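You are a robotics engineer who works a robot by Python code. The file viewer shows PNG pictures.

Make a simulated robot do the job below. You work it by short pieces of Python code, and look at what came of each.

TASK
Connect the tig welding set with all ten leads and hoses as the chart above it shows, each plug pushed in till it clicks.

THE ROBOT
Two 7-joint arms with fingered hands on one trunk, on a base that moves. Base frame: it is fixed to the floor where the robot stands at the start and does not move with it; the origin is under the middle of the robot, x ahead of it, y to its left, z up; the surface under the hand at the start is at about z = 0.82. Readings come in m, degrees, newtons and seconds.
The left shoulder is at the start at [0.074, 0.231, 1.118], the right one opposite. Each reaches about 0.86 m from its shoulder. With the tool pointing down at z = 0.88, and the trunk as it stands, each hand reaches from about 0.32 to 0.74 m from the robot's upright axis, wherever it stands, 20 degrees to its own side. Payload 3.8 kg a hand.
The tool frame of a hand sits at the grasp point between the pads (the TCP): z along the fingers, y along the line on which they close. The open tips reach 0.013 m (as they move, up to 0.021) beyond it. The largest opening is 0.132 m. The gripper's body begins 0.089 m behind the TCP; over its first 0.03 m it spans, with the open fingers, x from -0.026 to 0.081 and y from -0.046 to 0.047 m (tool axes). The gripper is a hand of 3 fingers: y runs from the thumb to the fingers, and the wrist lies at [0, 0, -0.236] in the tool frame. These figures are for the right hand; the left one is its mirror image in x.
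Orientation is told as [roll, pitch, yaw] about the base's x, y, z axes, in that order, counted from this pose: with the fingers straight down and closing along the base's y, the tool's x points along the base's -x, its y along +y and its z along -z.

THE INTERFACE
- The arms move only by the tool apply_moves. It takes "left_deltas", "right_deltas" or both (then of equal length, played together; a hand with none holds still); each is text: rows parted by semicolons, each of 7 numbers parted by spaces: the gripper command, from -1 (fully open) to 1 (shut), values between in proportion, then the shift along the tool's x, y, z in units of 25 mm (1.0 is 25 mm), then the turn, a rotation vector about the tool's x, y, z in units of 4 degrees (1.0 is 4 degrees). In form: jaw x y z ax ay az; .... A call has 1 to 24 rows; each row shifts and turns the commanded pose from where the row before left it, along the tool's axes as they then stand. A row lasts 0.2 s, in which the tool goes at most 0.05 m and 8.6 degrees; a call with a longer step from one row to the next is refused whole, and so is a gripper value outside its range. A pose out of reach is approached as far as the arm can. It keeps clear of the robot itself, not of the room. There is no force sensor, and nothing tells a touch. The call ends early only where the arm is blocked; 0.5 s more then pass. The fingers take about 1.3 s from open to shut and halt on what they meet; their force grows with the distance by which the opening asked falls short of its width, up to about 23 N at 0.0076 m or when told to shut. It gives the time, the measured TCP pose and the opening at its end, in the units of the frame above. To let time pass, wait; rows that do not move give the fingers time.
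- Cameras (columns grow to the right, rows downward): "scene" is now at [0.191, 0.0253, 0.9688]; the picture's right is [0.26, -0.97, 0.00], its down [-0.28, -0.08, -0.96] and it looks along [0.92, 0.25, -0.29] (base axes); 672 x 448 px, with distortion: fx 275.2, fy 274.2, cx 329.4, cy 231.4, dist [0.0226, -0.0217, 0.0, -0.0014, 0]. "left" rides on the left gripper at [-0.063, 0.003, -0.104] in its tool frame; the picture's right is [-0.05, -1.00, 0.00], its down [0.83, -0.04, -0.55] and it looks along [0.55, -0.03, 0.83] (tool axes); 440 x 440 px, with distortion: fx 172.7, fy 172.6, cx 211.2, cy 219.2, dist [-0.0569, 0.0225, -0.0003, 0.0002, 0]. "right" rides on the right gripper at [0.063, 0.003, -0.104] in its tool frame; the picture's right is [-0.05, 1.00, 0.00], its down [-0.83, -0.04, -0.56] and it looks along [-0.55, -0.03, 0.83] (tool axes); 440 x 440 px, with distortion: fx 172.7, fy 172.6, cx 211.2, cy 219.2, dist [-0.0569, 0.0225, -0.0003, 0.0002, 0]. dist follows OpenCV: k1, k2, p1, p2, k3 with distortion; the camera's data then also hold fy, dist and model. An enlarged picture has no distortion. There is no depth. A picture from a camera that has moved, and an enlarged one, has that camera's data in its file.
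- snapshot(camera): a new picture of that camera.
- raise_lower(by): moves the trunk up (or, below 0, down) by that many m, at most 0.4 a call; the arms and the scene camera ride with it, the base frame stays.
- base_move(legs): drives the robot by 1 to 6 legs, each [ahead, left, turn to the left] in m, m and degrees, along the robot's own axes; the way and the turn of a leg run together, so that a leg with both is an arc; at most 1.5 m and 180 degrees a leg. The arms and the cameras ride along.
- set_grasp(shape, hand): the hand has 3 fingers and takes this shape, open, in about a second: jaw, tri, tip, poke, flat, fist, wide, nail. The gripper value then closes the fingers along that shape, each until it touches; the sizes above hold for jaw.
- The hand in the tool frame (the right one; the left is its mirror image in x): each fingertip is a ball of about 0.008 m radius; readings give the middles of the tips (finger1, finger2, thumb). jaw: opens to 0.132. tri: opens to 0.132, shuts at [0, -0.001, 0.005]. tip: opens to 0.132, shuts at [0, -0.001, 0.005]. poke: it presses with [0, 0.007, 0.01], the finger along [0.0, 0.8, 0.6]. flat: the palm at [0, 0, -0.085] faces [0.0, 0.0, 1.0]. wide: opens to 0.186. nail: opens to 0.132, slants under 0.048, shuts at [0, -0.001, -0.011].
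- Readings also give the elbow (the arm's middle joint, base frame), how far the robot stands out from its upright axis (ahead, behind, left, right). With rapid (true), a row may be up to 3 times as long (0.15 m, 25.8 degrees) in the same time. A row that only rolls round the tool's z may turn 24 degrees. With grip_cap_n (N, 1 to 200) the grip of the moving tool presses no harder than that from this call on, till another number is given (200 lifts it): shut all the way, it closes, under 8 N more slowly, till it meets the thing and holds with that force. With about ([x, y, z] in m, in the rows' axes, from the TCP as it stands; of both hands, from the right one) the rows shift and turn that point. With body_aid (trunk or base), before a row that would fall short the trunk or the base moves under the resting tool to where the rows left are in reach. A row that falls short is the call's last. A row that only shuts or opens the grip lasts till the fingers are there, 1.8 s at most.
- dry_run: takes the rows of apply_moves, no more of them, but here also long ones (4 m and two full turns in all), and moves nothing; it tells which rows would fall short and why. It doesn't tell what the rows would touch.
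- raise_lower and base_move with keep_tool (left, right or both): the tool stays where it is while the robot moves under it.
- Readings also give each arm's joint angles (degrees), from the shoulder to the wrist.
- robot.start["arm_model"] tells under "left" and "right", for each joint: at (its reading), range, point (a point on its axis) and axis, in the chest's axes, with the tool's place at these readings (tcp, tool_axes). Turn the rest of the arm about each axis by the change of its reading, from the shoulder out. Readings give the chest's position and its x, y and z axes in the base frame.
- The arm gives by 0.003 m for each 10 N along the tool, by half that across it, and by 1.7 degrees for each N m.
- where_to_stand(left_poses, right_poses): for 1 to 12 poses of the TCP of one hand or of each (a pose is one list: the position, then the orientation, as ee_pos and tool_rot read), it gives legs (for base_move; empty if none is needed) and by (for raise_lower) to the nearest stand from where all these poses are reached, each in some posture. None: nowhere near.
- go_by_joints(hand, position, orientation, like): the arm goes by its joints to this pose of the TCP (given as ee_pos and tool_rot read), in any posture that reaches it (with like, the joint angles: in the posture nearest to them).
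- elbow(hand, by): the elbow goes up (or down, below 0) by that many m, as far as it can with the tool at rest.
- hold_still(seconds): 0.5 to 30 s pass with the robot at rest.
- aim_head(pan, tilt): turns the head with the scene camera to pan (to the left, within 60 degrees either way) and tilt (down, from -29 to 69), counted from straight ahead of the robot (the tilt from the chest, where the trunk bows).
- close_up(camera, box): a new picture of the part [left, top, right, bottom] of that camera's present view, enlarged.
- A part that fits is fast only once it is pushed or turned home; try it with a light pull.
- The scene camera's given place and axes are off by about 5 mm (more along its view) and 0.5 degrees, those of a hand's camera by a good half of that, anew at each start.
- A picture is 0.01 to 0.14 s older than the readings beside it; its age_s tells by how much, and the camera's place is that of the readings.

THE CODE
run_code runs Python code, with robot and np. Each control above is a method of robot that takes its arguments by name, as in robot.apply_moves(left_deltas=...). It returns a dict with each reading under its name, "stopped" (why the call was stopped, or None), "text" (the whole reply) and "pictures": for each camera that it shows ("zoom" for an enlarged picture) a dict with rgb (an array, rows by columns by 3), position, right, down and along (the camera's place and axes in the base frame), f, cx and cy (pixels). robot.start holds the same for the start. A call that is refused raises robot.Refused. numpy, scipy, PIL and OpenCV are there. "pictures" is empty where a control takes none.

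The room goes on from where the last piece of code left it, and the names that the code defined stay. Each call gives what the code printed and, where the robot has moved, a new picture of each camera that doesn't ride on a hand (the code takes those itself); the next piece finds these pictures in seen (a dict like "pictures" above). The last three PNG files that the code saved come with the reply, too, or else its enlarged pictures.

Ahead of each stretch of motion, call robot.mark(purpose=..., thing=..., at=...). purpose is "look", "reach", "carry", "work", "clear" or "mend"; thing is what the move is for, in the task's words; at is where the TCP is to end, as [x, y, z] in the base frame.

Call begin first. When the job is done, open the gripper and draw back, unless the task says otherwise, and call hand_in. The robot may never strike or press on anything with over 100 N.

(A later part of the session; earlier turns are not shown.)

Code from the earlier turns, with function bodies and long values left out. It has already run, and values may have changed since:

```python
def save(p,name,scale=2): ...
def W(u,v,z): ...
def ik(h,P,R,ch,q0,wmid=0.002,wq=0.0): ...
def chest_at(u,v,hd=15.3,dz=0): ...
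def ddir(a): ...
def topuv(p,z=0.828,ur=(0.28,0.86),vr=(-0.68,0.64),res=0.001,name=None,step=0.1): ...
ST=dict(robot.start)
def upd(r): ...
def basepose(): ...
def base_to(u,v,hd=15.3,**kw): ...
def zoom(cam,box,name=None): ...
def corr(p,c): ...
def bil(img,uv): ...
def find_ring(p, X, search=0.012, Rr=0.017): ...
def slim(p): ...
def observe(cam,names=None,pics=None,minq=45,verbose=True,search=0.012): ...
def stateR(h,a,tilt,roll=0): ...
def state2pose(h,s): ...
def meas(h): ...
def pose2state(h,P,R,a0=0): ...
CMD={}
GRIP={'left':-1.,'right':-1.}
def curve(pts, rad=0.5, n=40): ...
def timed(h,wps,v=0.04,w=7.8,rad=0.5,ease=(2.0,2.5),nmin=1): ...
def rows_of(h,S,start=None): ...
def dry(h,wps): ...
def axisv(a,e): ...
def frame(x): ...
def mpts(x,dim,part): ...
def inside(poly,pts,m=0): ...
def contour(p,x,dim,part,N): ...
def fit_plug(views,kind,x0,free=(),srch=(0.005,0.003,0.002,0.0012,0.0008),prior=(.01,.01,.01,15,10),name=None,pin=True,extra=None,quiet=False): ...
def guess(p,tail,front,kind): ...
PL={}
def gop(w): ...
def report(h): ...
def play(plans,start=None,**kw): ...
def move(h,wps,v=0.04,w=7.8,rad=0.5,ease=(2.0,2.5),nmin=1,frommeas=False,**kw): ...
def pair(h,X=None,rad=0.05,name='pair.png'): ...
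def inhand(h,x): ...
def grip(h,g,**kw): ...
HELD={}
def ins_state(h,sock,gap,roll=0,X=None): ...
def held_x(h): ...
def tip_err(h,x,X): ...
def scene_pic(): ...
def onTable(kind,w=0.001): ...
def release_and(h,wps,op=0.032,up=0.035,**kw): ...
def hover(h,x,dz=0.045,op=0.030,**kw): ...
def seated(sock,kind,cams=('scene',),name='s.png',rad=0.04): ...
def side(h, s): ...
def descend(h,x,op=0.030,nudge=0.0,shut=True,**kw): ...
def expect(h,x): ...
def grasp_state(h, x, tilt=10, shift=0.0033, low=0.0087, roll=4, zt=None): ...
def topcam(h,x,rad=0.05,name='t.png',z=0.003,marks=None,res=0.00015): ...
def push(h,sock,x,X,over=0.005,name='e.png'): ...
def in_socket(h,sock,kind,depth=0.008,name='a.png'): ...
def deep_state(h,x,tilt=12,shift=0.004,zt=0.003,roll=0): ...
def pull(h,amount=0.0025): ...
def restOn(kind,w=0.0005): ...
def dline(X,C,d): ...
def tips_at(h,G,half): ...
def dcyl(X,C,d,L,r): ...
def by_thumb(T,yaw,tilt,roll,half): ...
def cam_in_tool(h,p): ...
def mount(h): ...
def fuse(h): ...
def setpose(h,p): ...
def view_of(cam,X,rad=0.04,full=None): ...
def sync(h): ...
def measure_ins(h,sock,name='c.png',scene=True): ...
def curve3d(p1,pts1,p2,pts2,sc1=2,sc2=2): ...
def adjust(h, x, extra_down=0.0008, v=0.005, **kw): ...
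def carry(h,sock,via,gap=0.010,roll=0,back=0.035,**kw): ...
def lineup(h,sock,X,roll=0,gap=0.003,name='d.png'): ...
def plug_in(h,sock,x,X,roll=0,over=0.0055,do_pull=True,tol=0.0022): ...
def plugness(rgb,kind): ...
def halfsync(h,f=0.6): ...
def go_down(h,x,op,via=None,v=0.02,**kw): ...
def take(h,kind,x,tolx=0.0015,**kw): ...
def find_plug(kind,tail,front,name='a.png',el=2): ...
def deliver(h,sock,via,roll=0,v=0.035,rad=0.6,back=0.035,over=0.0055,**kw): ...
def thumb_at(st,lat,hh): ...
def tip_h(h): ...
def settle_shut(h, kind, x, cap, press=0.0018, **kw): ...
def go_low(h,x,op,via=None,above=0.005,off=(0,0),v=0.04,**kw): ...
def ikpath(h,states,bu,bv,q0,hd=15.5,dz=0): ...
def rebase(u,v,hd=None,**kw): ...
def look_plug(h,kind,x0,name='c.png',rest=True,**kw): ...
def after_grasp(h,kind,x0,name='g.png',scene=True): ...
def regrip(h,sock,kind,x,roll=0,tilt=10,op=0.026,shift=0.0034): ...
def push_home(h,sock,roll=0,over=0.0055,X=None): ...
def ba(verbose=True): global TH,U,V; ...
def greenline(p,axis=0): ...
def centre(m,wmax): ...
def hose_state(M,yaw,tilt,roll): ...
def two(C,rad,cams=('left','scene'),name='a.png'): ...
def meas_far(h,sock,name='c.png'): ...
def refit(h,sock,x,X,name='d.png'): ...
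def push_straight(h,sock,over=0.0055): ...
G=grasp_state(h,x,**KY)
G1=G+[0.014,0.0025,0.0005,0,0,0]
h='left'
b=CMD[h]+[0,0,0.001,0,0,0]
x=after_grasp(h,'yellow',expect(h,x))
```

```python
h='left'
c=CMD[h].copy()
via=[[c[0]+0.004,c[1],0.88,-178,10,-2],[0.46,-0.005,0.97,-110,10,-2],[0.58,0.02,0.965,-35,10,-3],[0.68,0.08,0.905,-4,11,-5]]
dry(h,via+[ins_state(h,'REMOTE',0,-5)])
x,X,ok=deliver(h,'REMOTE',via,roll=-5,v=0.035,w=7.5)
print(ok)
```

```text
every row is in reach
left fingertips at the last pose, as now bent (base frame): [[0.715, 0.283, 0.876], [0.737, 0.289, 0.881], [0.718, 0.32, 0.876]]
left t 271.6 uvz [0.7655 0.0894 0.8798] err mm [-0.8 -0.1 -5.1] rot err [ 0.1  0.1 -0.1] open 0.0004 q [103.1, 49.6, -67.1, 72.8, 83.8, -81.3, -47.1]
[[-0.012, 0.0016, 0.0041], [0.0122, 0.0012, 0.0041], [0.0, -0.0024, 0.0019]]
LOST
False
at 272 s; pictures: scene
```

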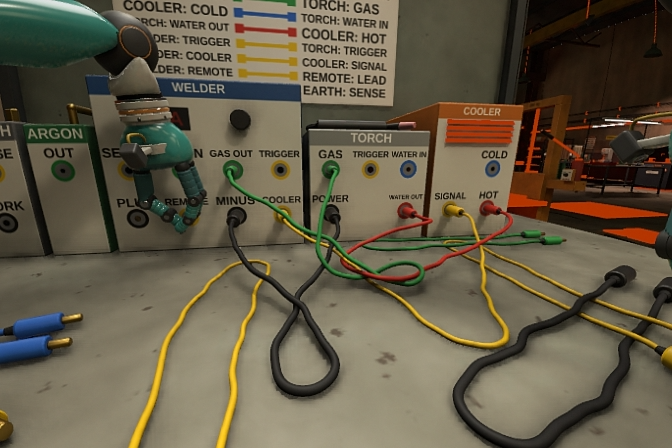

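```python
HELD.pop('left',None)
robot.mark(purpose="look",thing="yellow plug that slipped",at=meas('left')[0].tolist())
r=upd(robot.aim_head(pan=22,tilt=38))
s=scene_pic(); save(s,'a.png',2)
topuv(s,z=0.828,ur=(0.30,0.82),vr=(-0.15,0.56),res=0.0007,name='b.png',step=0.05)
```

```text
at 273 s; pictures: scene, a.png, b.png
```

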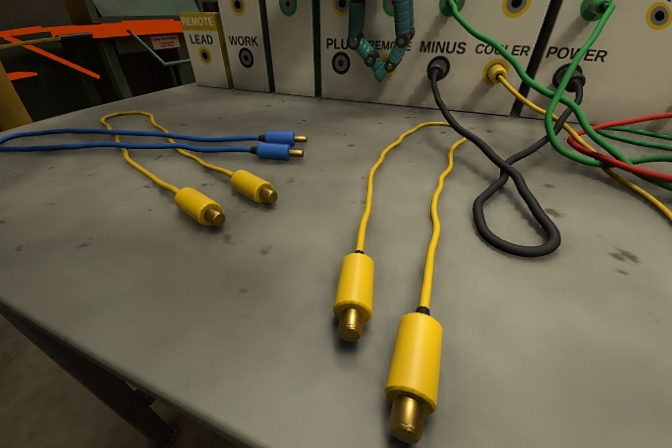

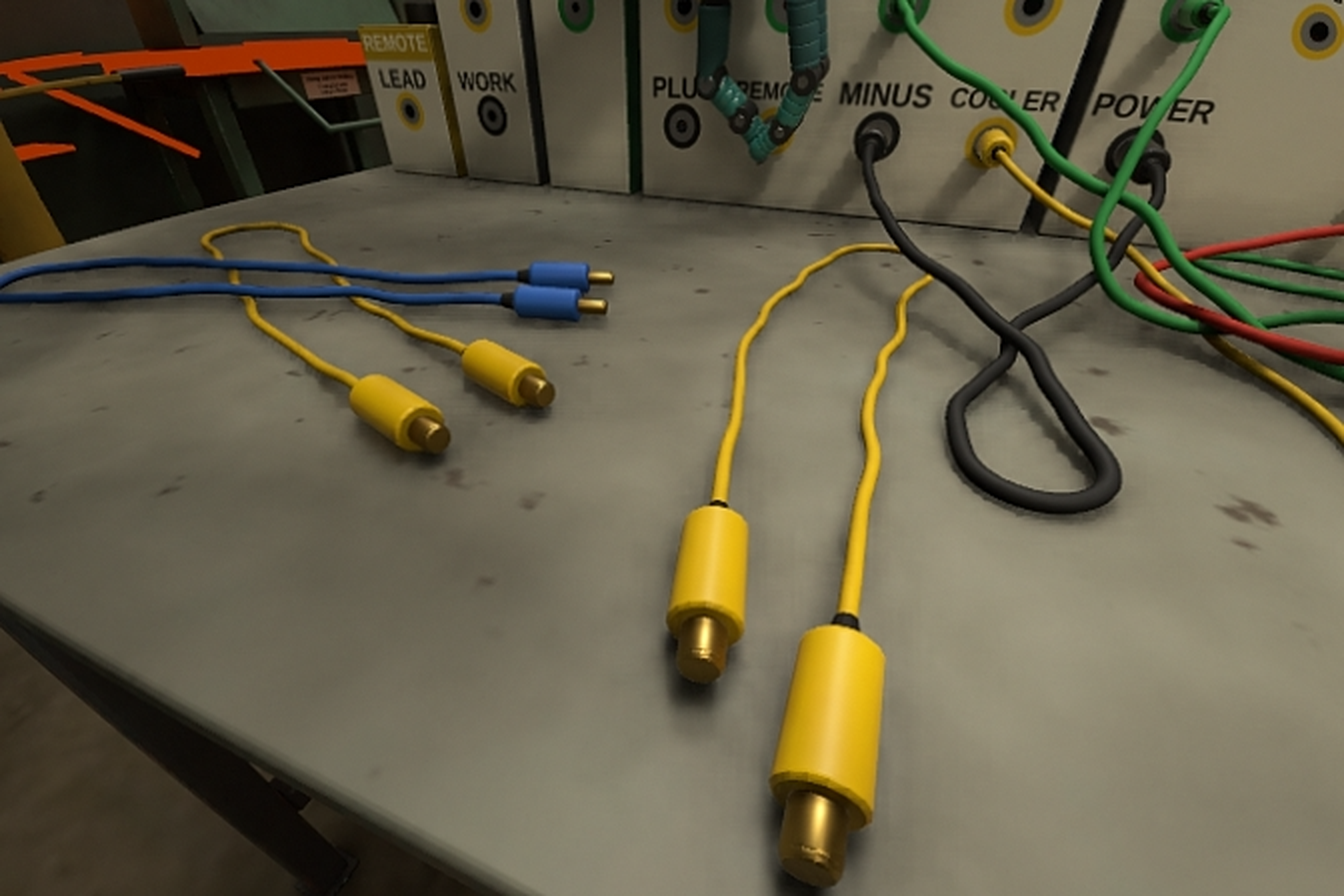

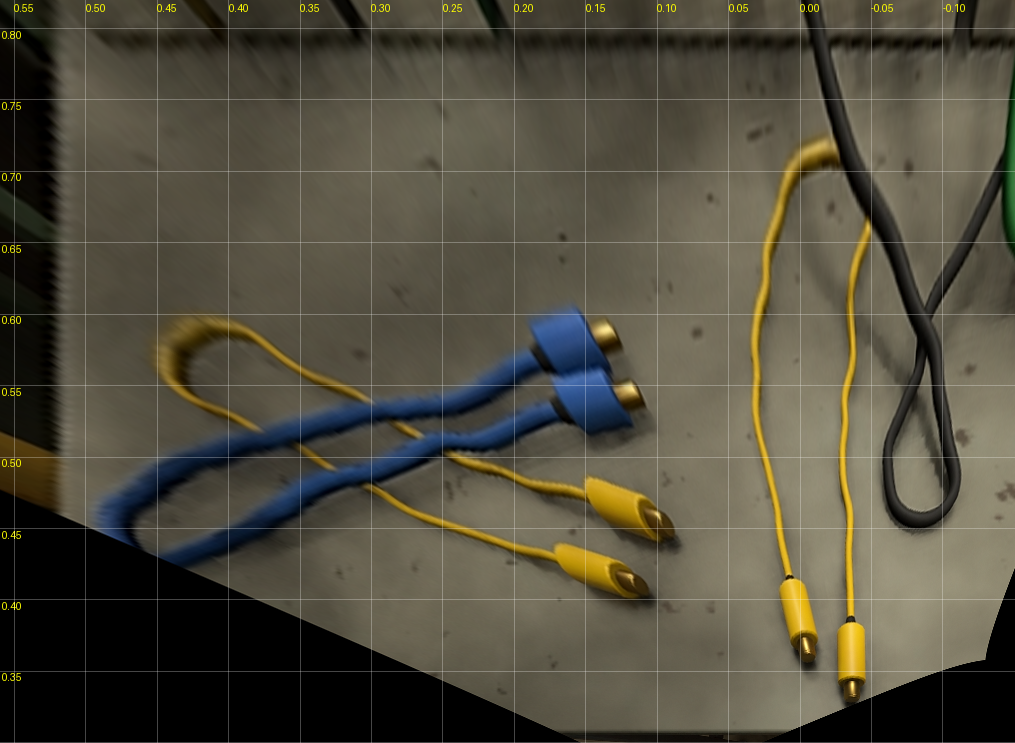

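```python
h='left'
x=find_plug('yellow',(359,254),(353,312)); PL['yb1']=x
halfsync(h)
Hh=list(np.r_[x[0],x[1],0.875,x[3]-360*(x[3]>0),0,0]); print(Hh)
robot.mark(purpose="mend",thing="yellow plug that slipped",at=W(x[0],x[1],0.83).tolist())
c=CMD[h].copy()
wps=[[0.70,0.08,0.90,-12,10,-4,gop(0.01)],[0.55,0.03,0.93,-90,6,-2,gop(0.03)],Hh+[gop(0.03)]]
move(h,wps,v=0.04,w=8.2,rad=0.6)
r=upd(robot.set_grasp(shape='nail',hand='left')); print(r['text'])
```

```text
yellow uvz [0.3862 0.0005 0.8302] yaw,el [-166.7   -0.9] n [83, 20] inl 0.86 offs [[0.1, 0.4]] dim 
[np.float64(0.38622725344496034), np.float64(0.0005119837880221326), np.float64(0.875), np.float64(-166.6895966068497), np.float64(0.0), np.float64(0.0)]
left t 278.0 uvz [ 0.3859 -0.0002  0.8763] err mm [-0.4 -0.7  1.3] rot err [0.  0.  0.1] open 0.0289 q [104.8, 45.2, -67.9, 141.2, 91.6, -93.4, -138.2]
time_s: 278.9
left_ee_pos: [0.3707, 0.1074, 0.8763]
left_tool_rot: [0.0, 0.1, 29.7]
left_opening: 0.1314
left_shape: nail
left_fingertips: [[-0.0119, 0.0712, 0.0066], [0.012, 0.071, 0.006], [0.0001, -0.0744, 0.0047]]
left_joint angles: [104.8, 45.2, -67.9, 141.1, 91.6, -93.4, -138.3]
left_elbow: [0.4025, 0.4046, 1.0947]
right_ee_pos: [0.5022, -0.2411, 0.8862]
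right_tool_rot: [1.8, -9.9, -165.8]
right_opening: 0.0289
right_shape: jaw
right_fingertips: [[0.012, 0.0232, 0.0054], [-0.0117, 0.0223, 0.005], [0.0004, -0.0232, 0.0044]]
right_joint angles: [119.4, 105.2, -98.4, 139.2, 104.5, -81.7, 147.6]
right_elbow: [0.431, -0.4913, 1.195]
trunk travel left (down, up): [-0.395, 0.086]
robot x, y, heading: [0.1258, -0.025, 16.4]
stands out: [0.455, 0.28, 0.398, 0.611]
chest position: [0.1571, -0.0139, 1.097]
chest axes: [[0.8733, 0.2598, -0.4121], [-0.2851, 0.9585, 0.0], [0.395, 0.1175, 0.9111]]
head pan, tilt: [22.0, 38.1]
at 279 s; pictures: scene, a.png
```

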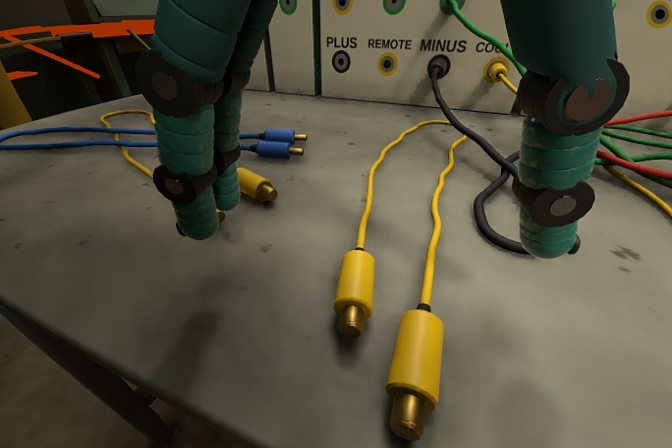

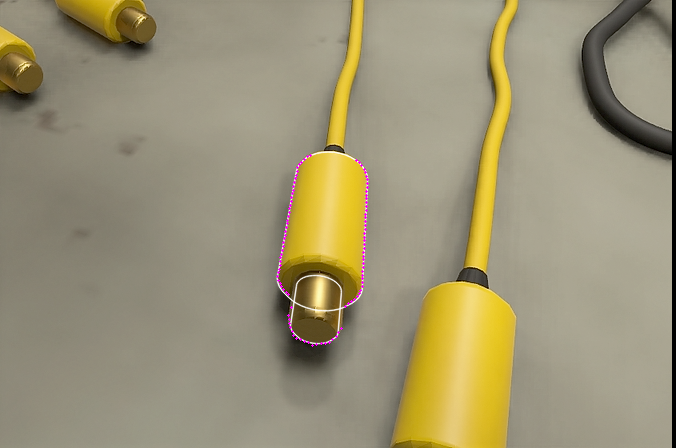

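```python
h='left'; GRIP[h]=-1.0
b=CMD[h]+[0,0,-0.015,0,0,0]; g=gop(0.029)
robot.mark(purpose="reach",thing="yellow lead's plug for welder REMOTE",at=W(x[0],x[1],0.83).tolist())
S=timed(h,[list(b)+[g]],v=0.003,ease=(1,1)); S[:,6]=g
play({h:np.r_[S,[np.r_[b,g]]]})
print(ST['left_fingertips'],ST['left_opening'])
save(scene_pic(),'a.png',2); save(fuse(h),'b.png',2)
```

```text
left t 280.8 uvz [0.3876 0.0014 0.861 ] err mm [1.4 0.9 1. ] rot err [-0.   0.1  0.2] open 0.0302 q [102.9, 45.0, -69.8, 141.0, 88.4, -92.8, -138.8]
[[-0.0121, 0.023, -0.0102], [0.0113, 0.023, -0.0112], [-0.0001, -0.0275, -0.0119]] 0.0302
at 281 s; pictures: scene, a.png, b.png
```

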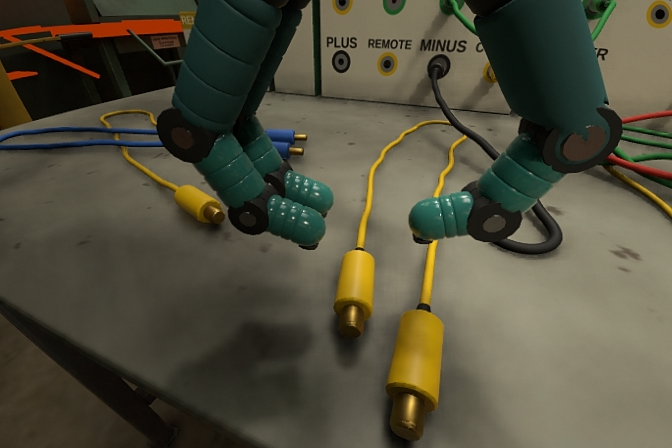

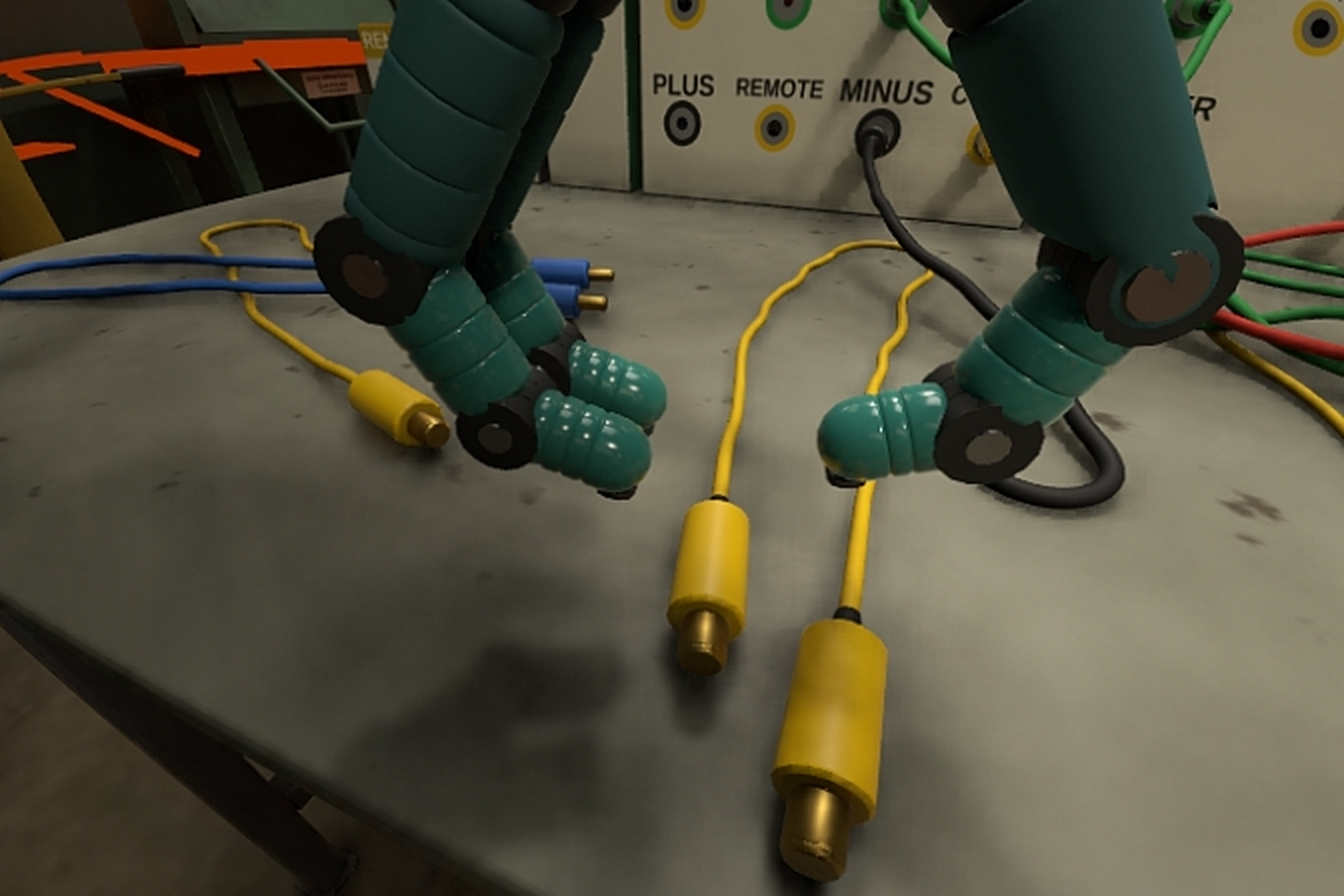

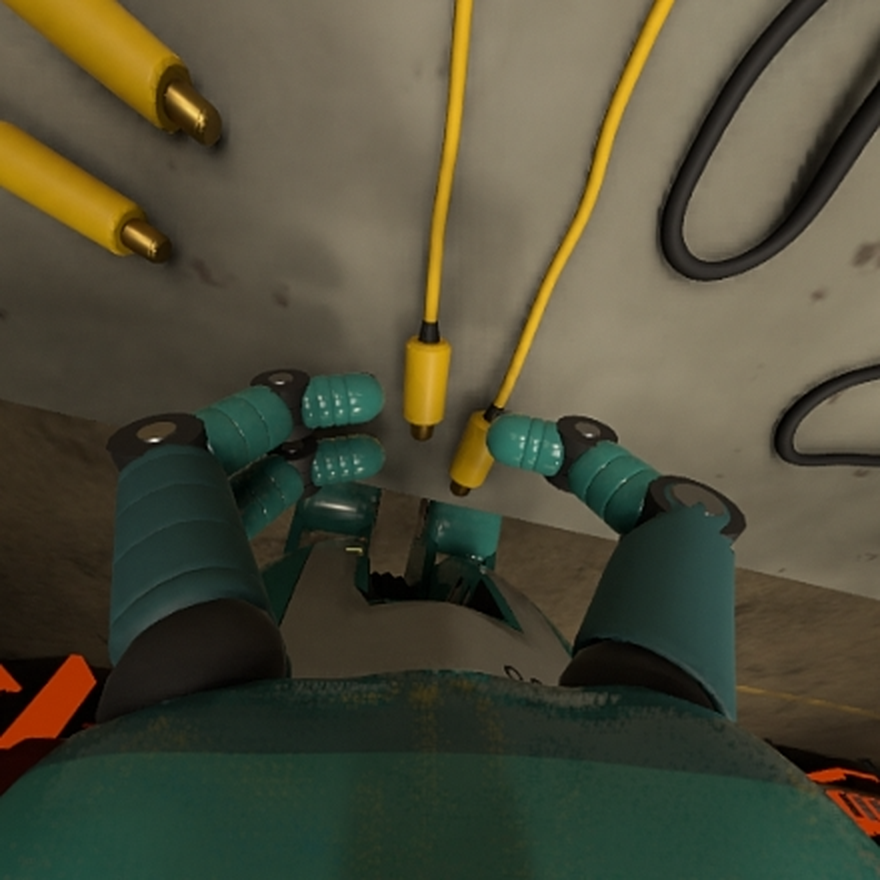

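```python
z=zoom('scene',[225,160,525,270]); save(z,'a.png',2)
x=look_plug('left','yellow',x)
```

```text
yellow uvz [0.3865 0.0025 0.8298] yaw,el [-166.8    1. ] n [86, 25, 0, 4] inl 0.97 offs [[-0.0, -0.0], [0.0, 0.5]] dim 
in tool [ 0.7  1.  31.3] [ 1.     0.006 -0.016]
at 281 s; pictures: a.png, c.png
```

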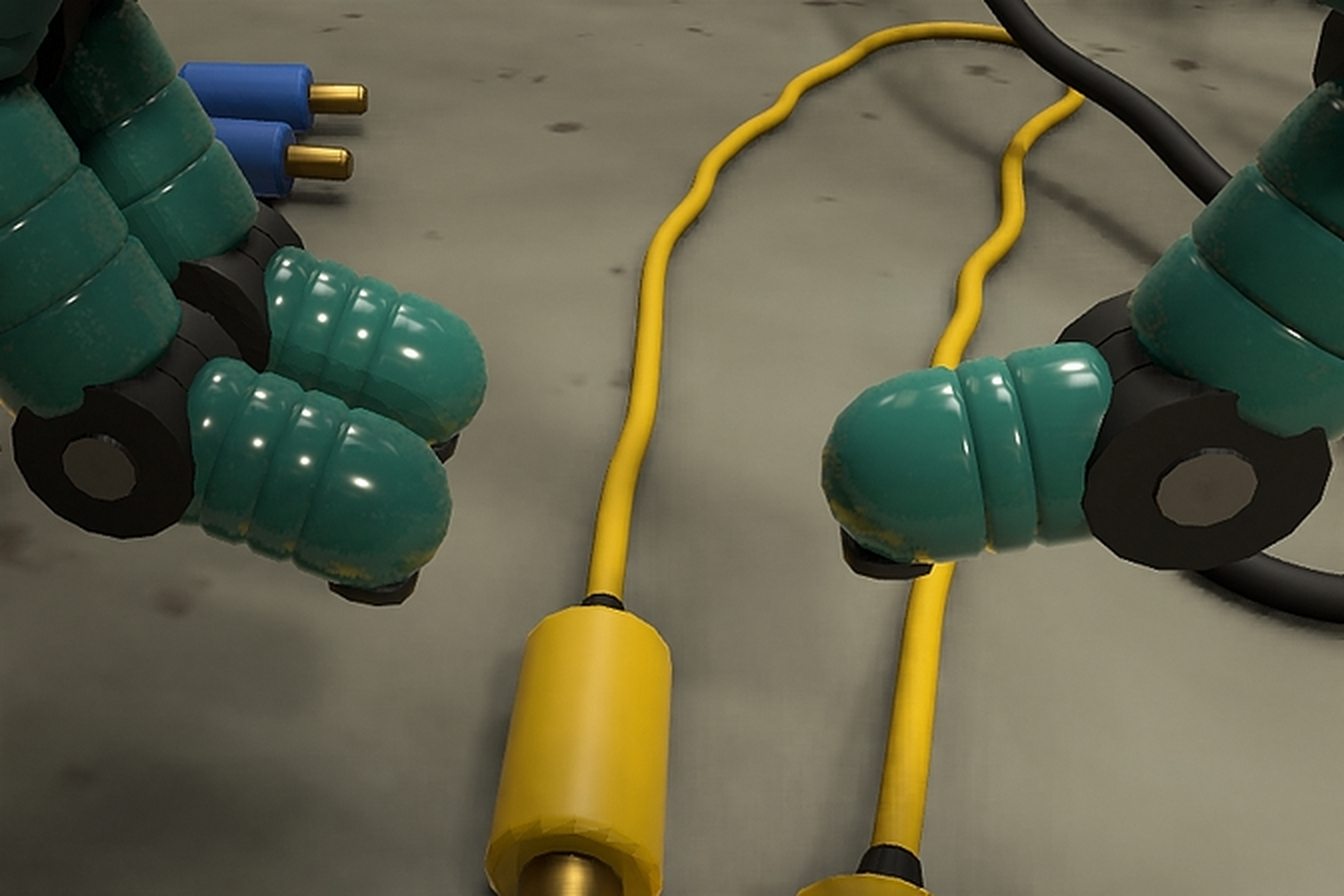

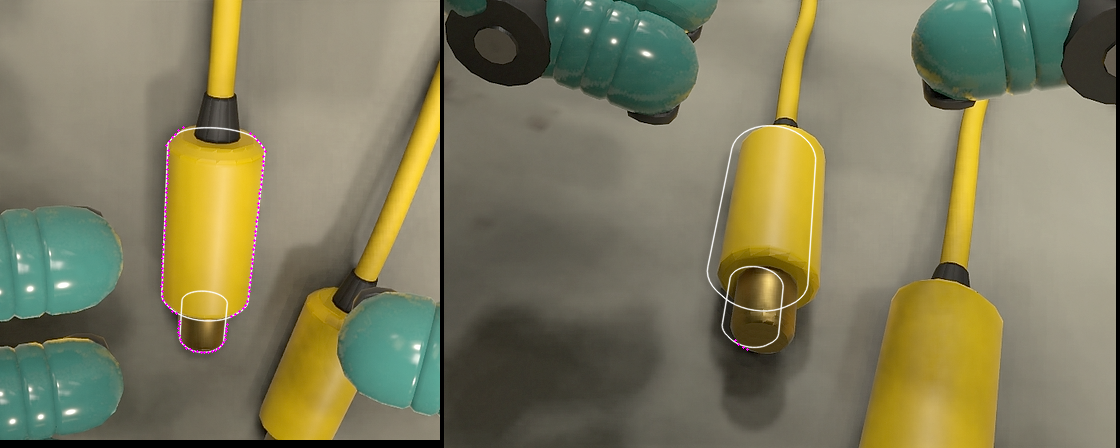

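```python
h='left'
r=upd(robot.set_grasp(shape='jaw',hand='left')); GRIP[h]=-1.0
halfsync(h)
KY2=dict(tilt=9,roll=2,shift=0.0025,low=0.0095)
G=grasp_state(h,x,**KY2); g=gop(0.028); print(G)
a=G+[0,0,0.025,0,0,0]
S=timed(h,[list(a)+[g]],v=0.004,w=2,ease=(1,1)); S[:,6]=g
play({h:np.r_[S,[np.r_[a,g]]]})
move(h,[list(G+[0,0,0.001,0,0,0])+[g]],v=0.01,ease=(1,3))
print(tip_h(h))
x=look_plug(h,'yellow',x)
```

```text
[   0.3897    0.0031    0.8363 -166.8105    9.       -2.    ]
left t 283.5 uvz [0.389  0.0029 0.8624] err mm [-0.8 -0.3  1.1] rot err [-0.1 -0.2  0.1] open 0.0335 q [100.2, 47.4, -67.7, 134.8, 96.1, -91.0, -147.9]
left t 284.8 uvz [0.3896 0.0024 0.8389] err mm [-0.1 -0.8  1.6] rot err [-0.1 -0.2  0. ] open 0.0289 q [97.6, 46.7, -70.1, 134.5, 91.7, -90.1, -148.4]
[0.0117 0.0157 0.0138]
yellow uvz [0.3859 0.0017 0.8302] yaw,el [-167.     0.5] n [83, 18, 4, 6] inl 0.84 offs [[-0.0, -0.0], [1.0, 0.5]] dim 
in tool [ 2.4 -0.1  8.9] [0.989 0.004 0.146]
at 285 s; pictures: scene, c.png
```

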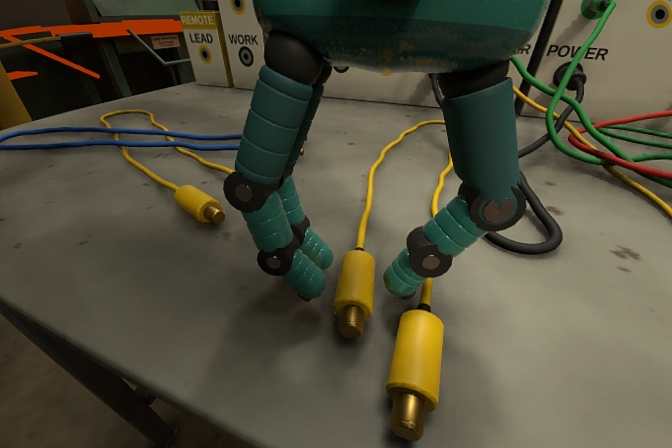

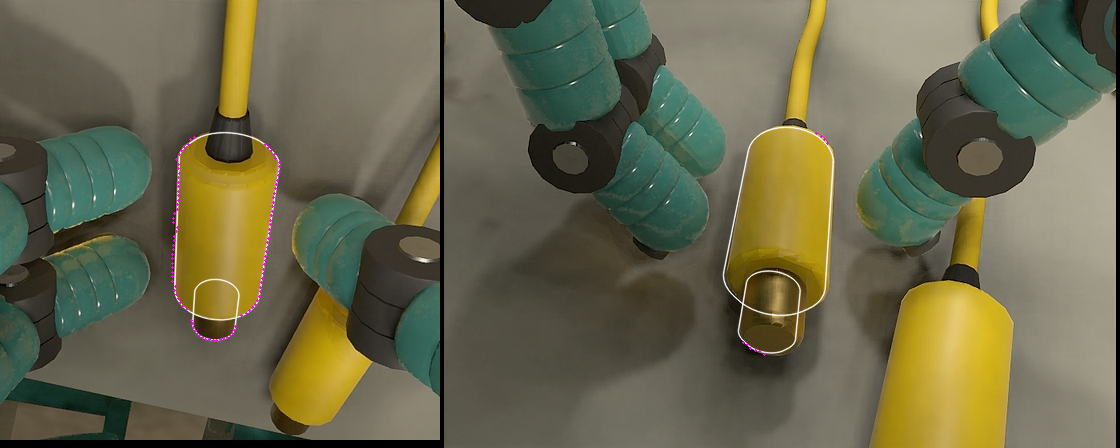

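```python
h='left'
b=CMD[h]+[-0.0003,0,-0.0033,0,0,-3]
rows=list(timed(h,[b],v=0.003,w=2,ease=(1,1)))
play({h:np.array(rows+[rows[-1],np.r_[b,1.0]])},grip_cap_n=200)
x=after_grasp(h,'yellow',expect(h,x)); print(tip_h(h))
```

```text
left t 286.8 uvz [0.387  0.0033 0.8353] err mm [-2.4  0.2  1.3] rot err [-0.3 -0.  -0. ] open 0.0161 q [98.4, 44.8, -71.3, 132.7, 93.0, -91.8, -147.8]
[[-0.0117, 0.0145, 0.0047], [0.0112, 0.0143, 0.0049], [0.0001, -0.0159, 0.0029]]
yellow uvz [0.3854 0.003  0.8299] yaw,el [-167.8    0.7] n [68, 18, 9, 5] inl 0.79 offs [[-0.0, -0.0], [0.4, 0.4]] dim 
in hand [ 0.8 -0.5  5.8] [0.989 0.016 0.146]
[0.0097 0.0131 0.0108]
at 287 s; pictures: scene, g.png
```

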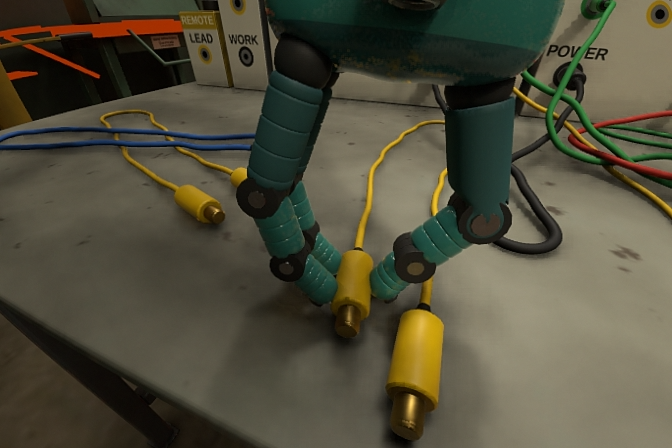

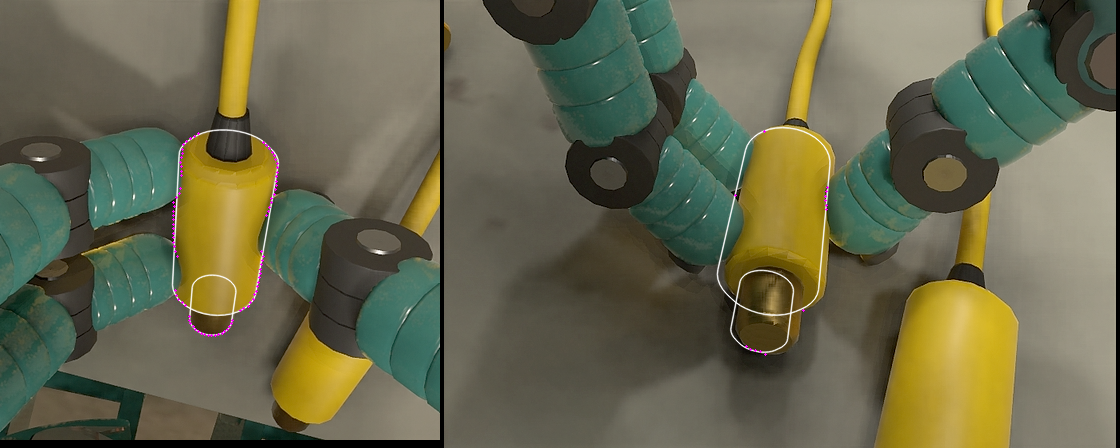

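```python
h='left'
robot.mark(purpose="carry",thing="yellow plug to welder REMOTE",at=W(*ins_state(h,'REMOTE',0,-5)[:3]).tolist())
c=CMD[h].copy()
move(h,[[c[0]+0.004,c[1],0.875,-166,9,-5],[0.46,-0.005,0.96,-110,10,-4]],v=0.03,w=7,rad=0.6)
print(ST['left_fingertips'])
r=upd(robot.aim_head(pan=10,tilt=15))
x=after_grasp(h,'yellow',held_x(h))
```

```text
left t 289.6 uvz [ 0.4606 -0.0065  0.9604] err mm [ 0.6 -1.5  0.4] rot err [ 0.1  0.1 -0. ] open 0.016 q [110.0, 55.8, -60.7, 123.5, 109.2, -89.8, -105.7]
[[-0.0117, 0.0145, 0.0047], [0.0112, 0.0143, 0.0049], [-0.0003, -0.0145, 0.0027]]
[[-0.0117, 0.0145, 0.0047], [0.0112, 0.0143, 0.0049], [-0.0003, -0.0145, 0.0027]]
yellow uvz [ 0.4583 -0.0091  0.9534] yaw,el [-111.1    2.3] n [59, 18, 11, 18] inl 0.81 offs [[-0.0, -0.0], [0.6, -0.3]] dim 
in hand [ 1.9 -0.1  7.5] [0.991 0.021 0.134]
at 291 s; pictures: scene, g.png
```

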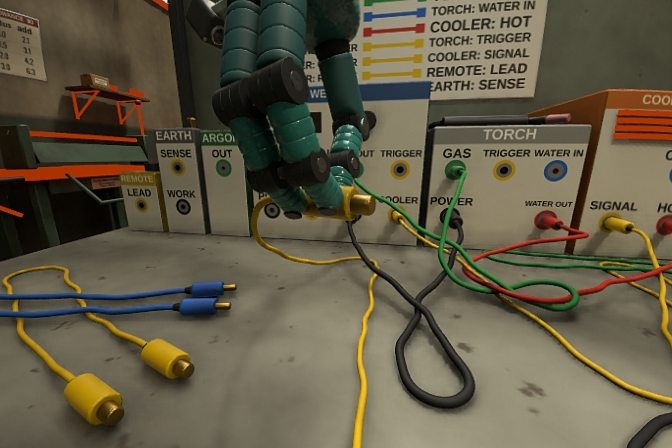

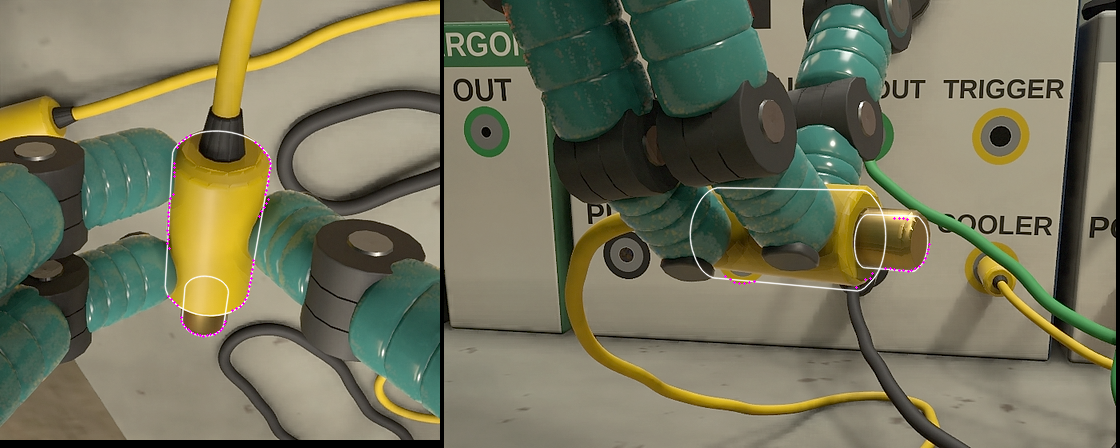

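```python
h='left'
via=[[0.58,0.025,0.955,-35,10,-4],[0.68,0.08,0.905,-4,9,-5]]
x,X,ok=deliver(h,'REMOTE',via,roll=-5,v=0.035,w=7.5)
print(ok)
```

```text
left t 295.1 uvz [0.7684 0.0882 0.8883] err mm [ 1.6 -2.   0.5] rot err [ 0.1 -0.2 -0.1] open 0.016 q [107.5, 48.2, -72.3, 67.4, 89.7, -82.0, -46.1]
[[-0.0117, 0.0145, 0.0047], [0.012, 0.0147, 0.004], [-0.0003, -0.0145, 0.0027]]
yellow uvz [0.7701 0.0879 0.8821] yaw,el [ 0.4 -2. ] n [48, 15, 44, 0] inl 0.84 offs [[0.0, 0.0], [0.5, -0.4]] dim 
ring (np.float64(16.77), 51) vs model [-0.3 -0.2  0.3] | tip-socket mm [-9.3 -1.4  0.2] in hand [ 1.5 -0.1  6.2] [0.985 0.008 0.171]
left t 296.0 uvz [0.7726 0.0905 0.8865] err mm [-0.3 -1.2 -0. ] rot err [-0.3  0.1 -0.2] open 0.016 q [106.9, 49.0, -72.2, 68.8, 88.4, -80.2, -46.1]
yellow uvz [0.7749 0.0905 0.8803] yaw,el [ 0.  -0.2] n [42, 18, 37, 0] inl 0.84 offs [[0.0, -0.0], [0.8, -0.8]] dim 
ring (np.float64(16.71), 44) vs model [-0.   0.2 -0.7] | tip-socket mm [-4.8  0.7  0.4] in hand [ 1.3 -0.1  5.8] [0.985 0.006 0.17 ]
left t 297.8 uvz [0.7897 0.089  0.8863] err mm [-4.1 -2.   0.1] rot err [-0.   0.4 -0.4] open 0.016 q [107.7, 45.4, -71.9, 60.7, 88.7, -80.9, -50.7]
[[-0.0117, 0.0145, 0.0047], [0.012, 0.0147, 0.004], [-0.0003, -0.0145, 0.0027]]
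yellow uvz [0.7913 0.0891 0.8801] yaw,el [ 0.8 -0.3] n [56, 0, 46, 0] inl 0.84 offs [[0.0, -0.0], [-0.1, -0.8]] dim 
ring None vs model [0. 0. 0.] | tip-socket mm [11.6 -0.2 -0.6] in hand [ 0.7 -0.4  5.9] [ 0.986 -0.009  0.164]
left t 298.6 uvz [0.7893 0.0895 0.8866] err mm [ 2.7 -1.5  0.4] rot err [-0.3 -0.3 -0.2] open 0.016 q [109.3, 47.2, -74.4, 63.4, 90.2, -79.4, -49.1]
hand came back mm 0.3
yellow uvz [0.7912 0.0894 0.8807] yaw,el [ 0.9 -0.1] n [50, 0, 56, 0] inl 0.89 offs [[0.0, 0.0], [0.3, -0.0]] dim 
ring None vs model [0. 0. 0.] | tip-socket mm [11.4  0.1  0. ] in hand [ 1.4 -0.3  6. ] [ 0.985 -0.009  0.173]
True
at 299 s; pictures: scene, d.png, e.png, f.png
```

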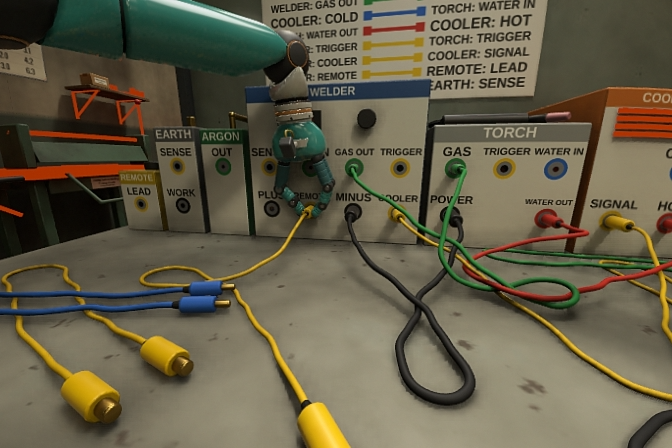

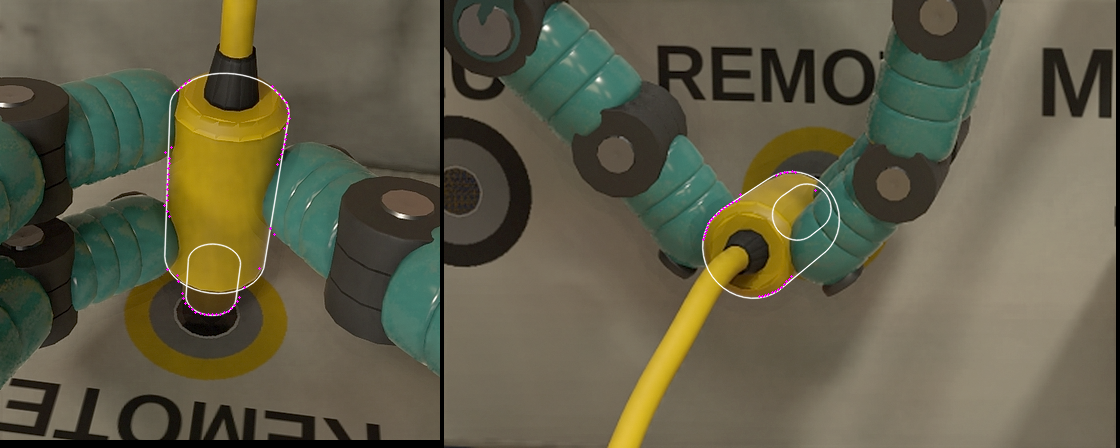

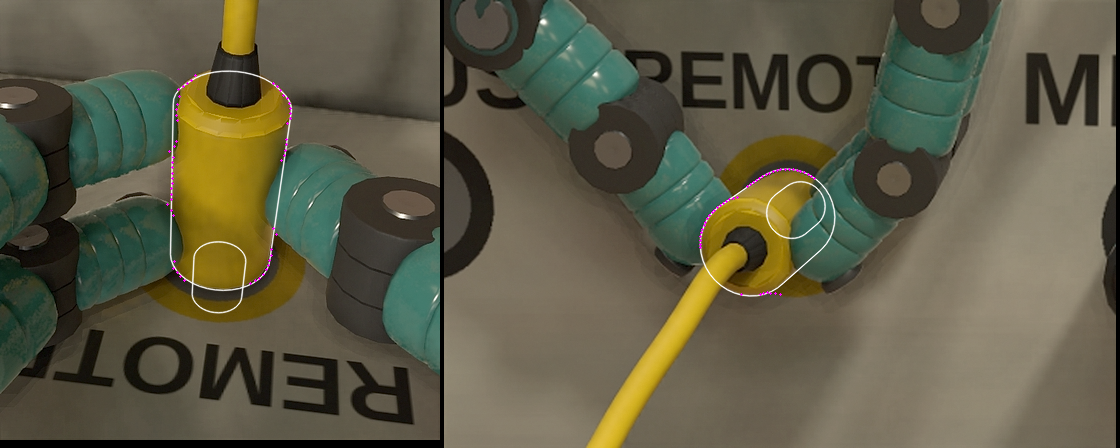

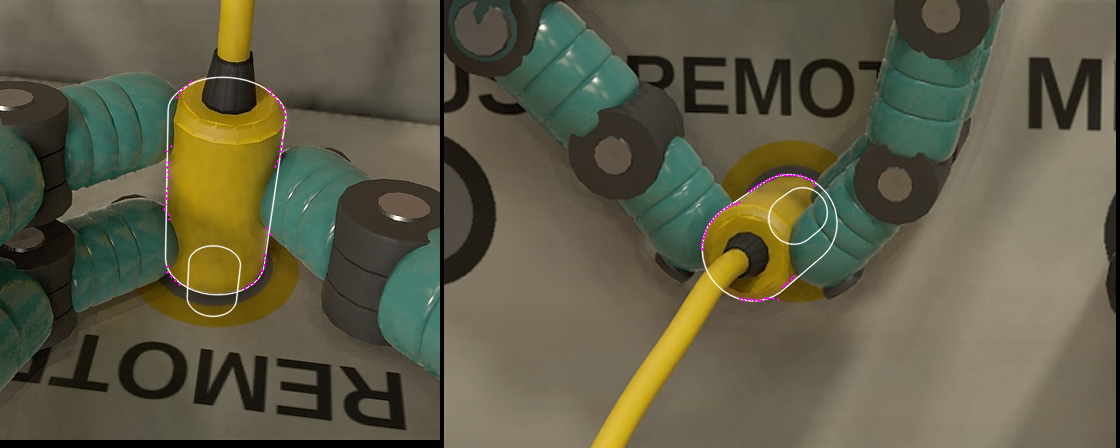

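```python
h='left'
halfsync(h)
park=[0.60,0.33,0.96,-65,4,0]
robot.mark(purpose="clear",thing="yellow plug in welder REMOTE",at=W(*park[:3]).tolist())
release_and(h,[[0.71,0.12,0.95,-10,8,-3],park],op=0.030,up=0.03,v=0.04,rad=0.6)
HELD.pop('left',None); HELD.pop('right',None)
seated('REMOTE','yellow')
r=upd(robot.aim_head(pan=-15,tilt=15))
h='right'
x=look_plug(h,'yellow',PL['yd1']); PL['yd1']=x
x2=look_plug(h,'yellow',PL['yd2'],name='d.png'); PL['yd2']=x2
```

```text
left t 302.4 uvz [0.5978 0.3294 0.9628] err mm [-2.2 -0.6  2.8] rot err [0.1 0.2 0.1] open 0.0305 q [99.2, 95.1, -64.6, 100.2, 105.2, -90.9, -124.7]
REMOTE gap mm -1.0 ring 50
yellow uvz [ 0.4166 -0.3711  0.8295] yaw,el [-179.9   -0. ] n [86, 23] inl 0.99 offs [[0.0, -0.0]] dim 
in tool [11.  -3.5 54.8] [-0.984  0.031  0.173]
yellow uvz [ 0.4158 -0.4168  0.8297] yaw,el [-183.    0.] n [75, 0] inl 1.0 offs [[0.0, -0.0]] dim 
in tool [11.8 42.3 55.9] [-0.985 -0.023  0.171]
at 304 s; pictures: scene, s.png, c.png, d.png
```

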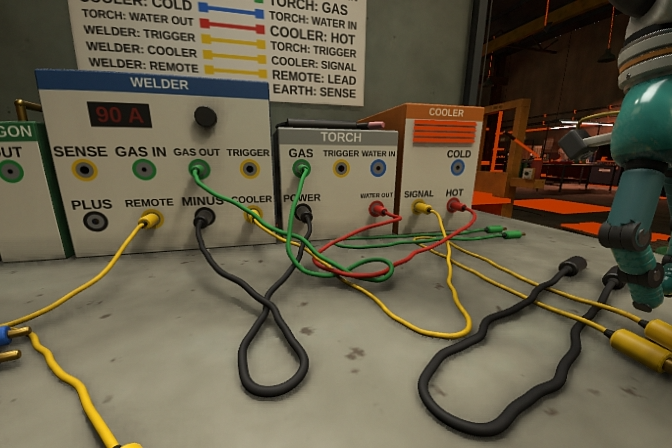

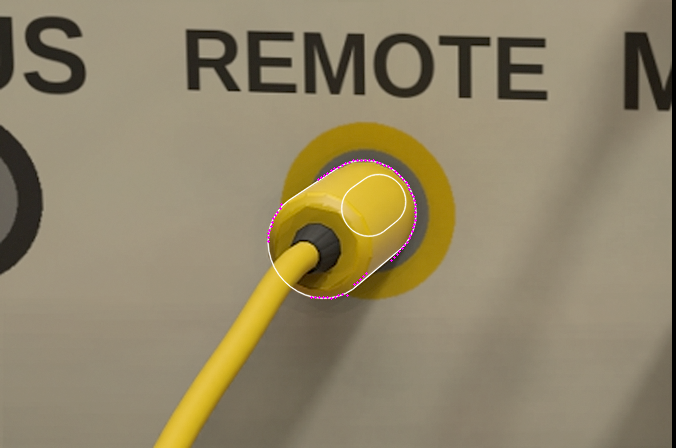

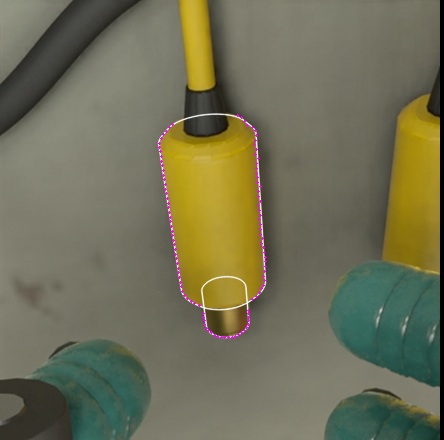

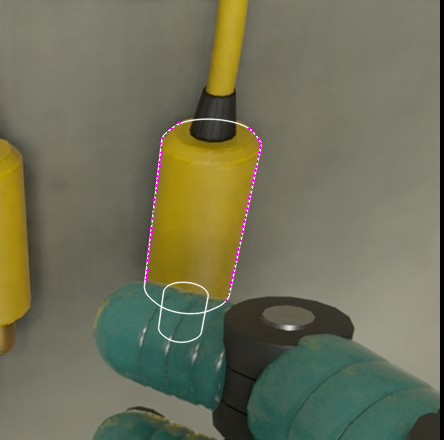

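```python
h='right'
KY2=dict(tilt=9.5,roll=4.5,shift=0.003,low=0.0093)
def down_look(h,kind,x,op,K,above=0.002,via=None,v=0.018):
    halfsync(h); G=grasp_state(h,x,**K); g=gop(op)
    robot.mark(purpose="reach",thing="%s plug"%kind,at=W(*G[:3]).tolist())
    move(h,(via or [])+[list(G+[0,0,0.028,0,0,0])+[g],list(G+[0,0,above,0,0,0])+[g]],v=v,rad=0.6,ease=(1.5,3.5))
    x=look_plug(h,kind,x); print('tips',tip_h(h)); return x
def finish_shut(h,kind,x,K,cap=200,press=0.0006):
    G=grasp_state(h,x,**K); now=pose2state(h,*meas(h),a0=CMD[h][3]); dlt=G-now; print('to go',(dlt[:3]*1000).round(1),dlt[3:].round(1))
    if np.abs(dlt[:2]).max()>0.006 or abs(dlt[3])>14: print('LOOK FIRST'); return x,False
    b=CMD[h]+dlt; b[2]-=press
    rows=list(timed(h,[b],v=0.003,w=3,ease=(1,1)))
    play({h:np.array(rows+[rows[-1],np.r_[b,1.0]])},grip_cap_n=cap)
    x=after_grasp(h,kind,expect(h,x)); print('tips',tip_h(h)); return x,True
x=down_look(h,'yellow',PL['yd1'],0.027,KY2)
```

```text
right t 305.2 uvz [ 0.422  -0.37    0.8381] err mm [1.6 0.7 0.3] rot err [-0.1  0.  -0.1] open 0.0287 q [112.9, 98.7, -101.1, 138.8, 95.0, -76.8, 151.7]
yellow uvz [ 0.4167 -0.3716  0.83  ] yaw,el [-180.1   -1. ] n [81, 16, 51, 23] inl 0.91 offs [[-0.0, -0.0], [0.2, -0.3]] dim 
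in tool [-3.   0.6  8.5] [-0.983 -0.003  0.182]
tips [0.0123 0.016  0.011 ]
at 305 s; pictures: scene, c.png
```

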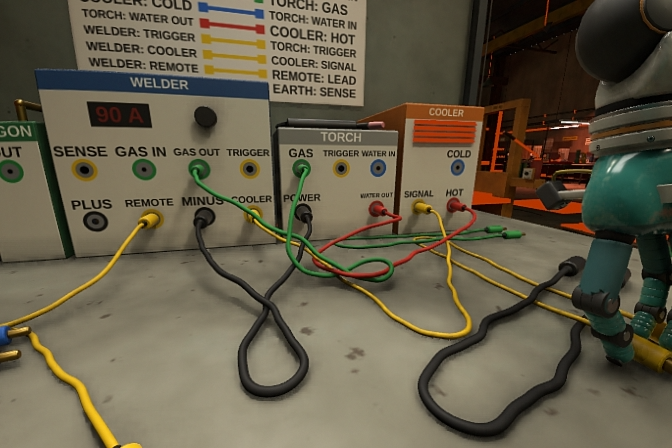

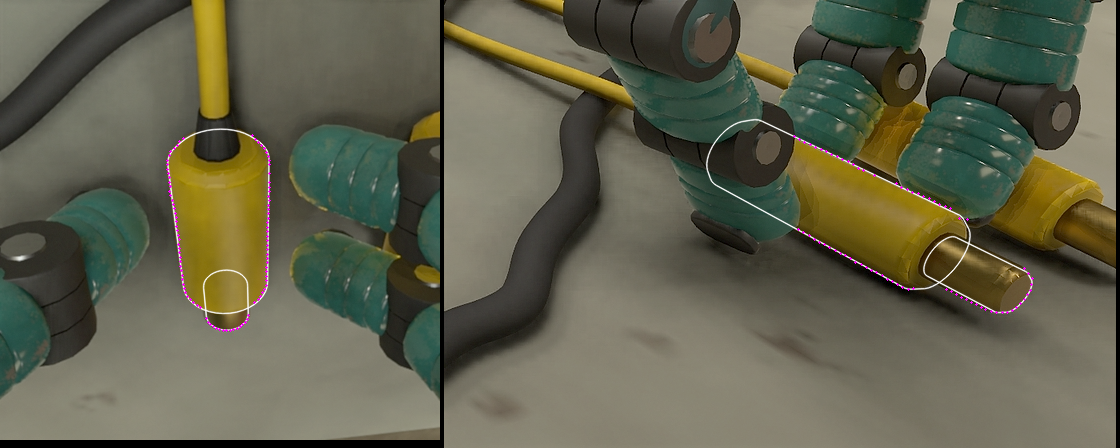

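```python
h='right'
x,ok=finish_shut(h,'yellow',x,dict(KY2,roll=3.5),press=0.0008)
```

```text
to go [-0.6 -0.9 -2.2] [-0.1 -0.1 -1.1]
right t 307.5 uvz [ 0.4215 -0.371   0.8361] err mm [1.7 0.6 1.3] rot err [-0.4 -0.   0.1] open 0.0165 q [112.3, 99.4, -101.3, 138.8, 94.7, -75.7, 150.8]
[[0.0116, 0.0146, 0.0047], [-0.0115, 0.0142, 0.0034], [0.0001, -0.0146, 0.0037]]
yellow uvz [ 0.4167 -0.3713  0.8302] yaw,el [-180.1   -0.4] n [49, 17, 47, 23] inl 0.88 offs [[0.0, -0.0], [0.3, -0.1]] dim 
in hand [-3.3  0.1  6.3] [-0.985 -0.004  0.17 ]
tips [0.0097 0.0147 0.0106]
at 308 s; pictures: scene, g.png
```

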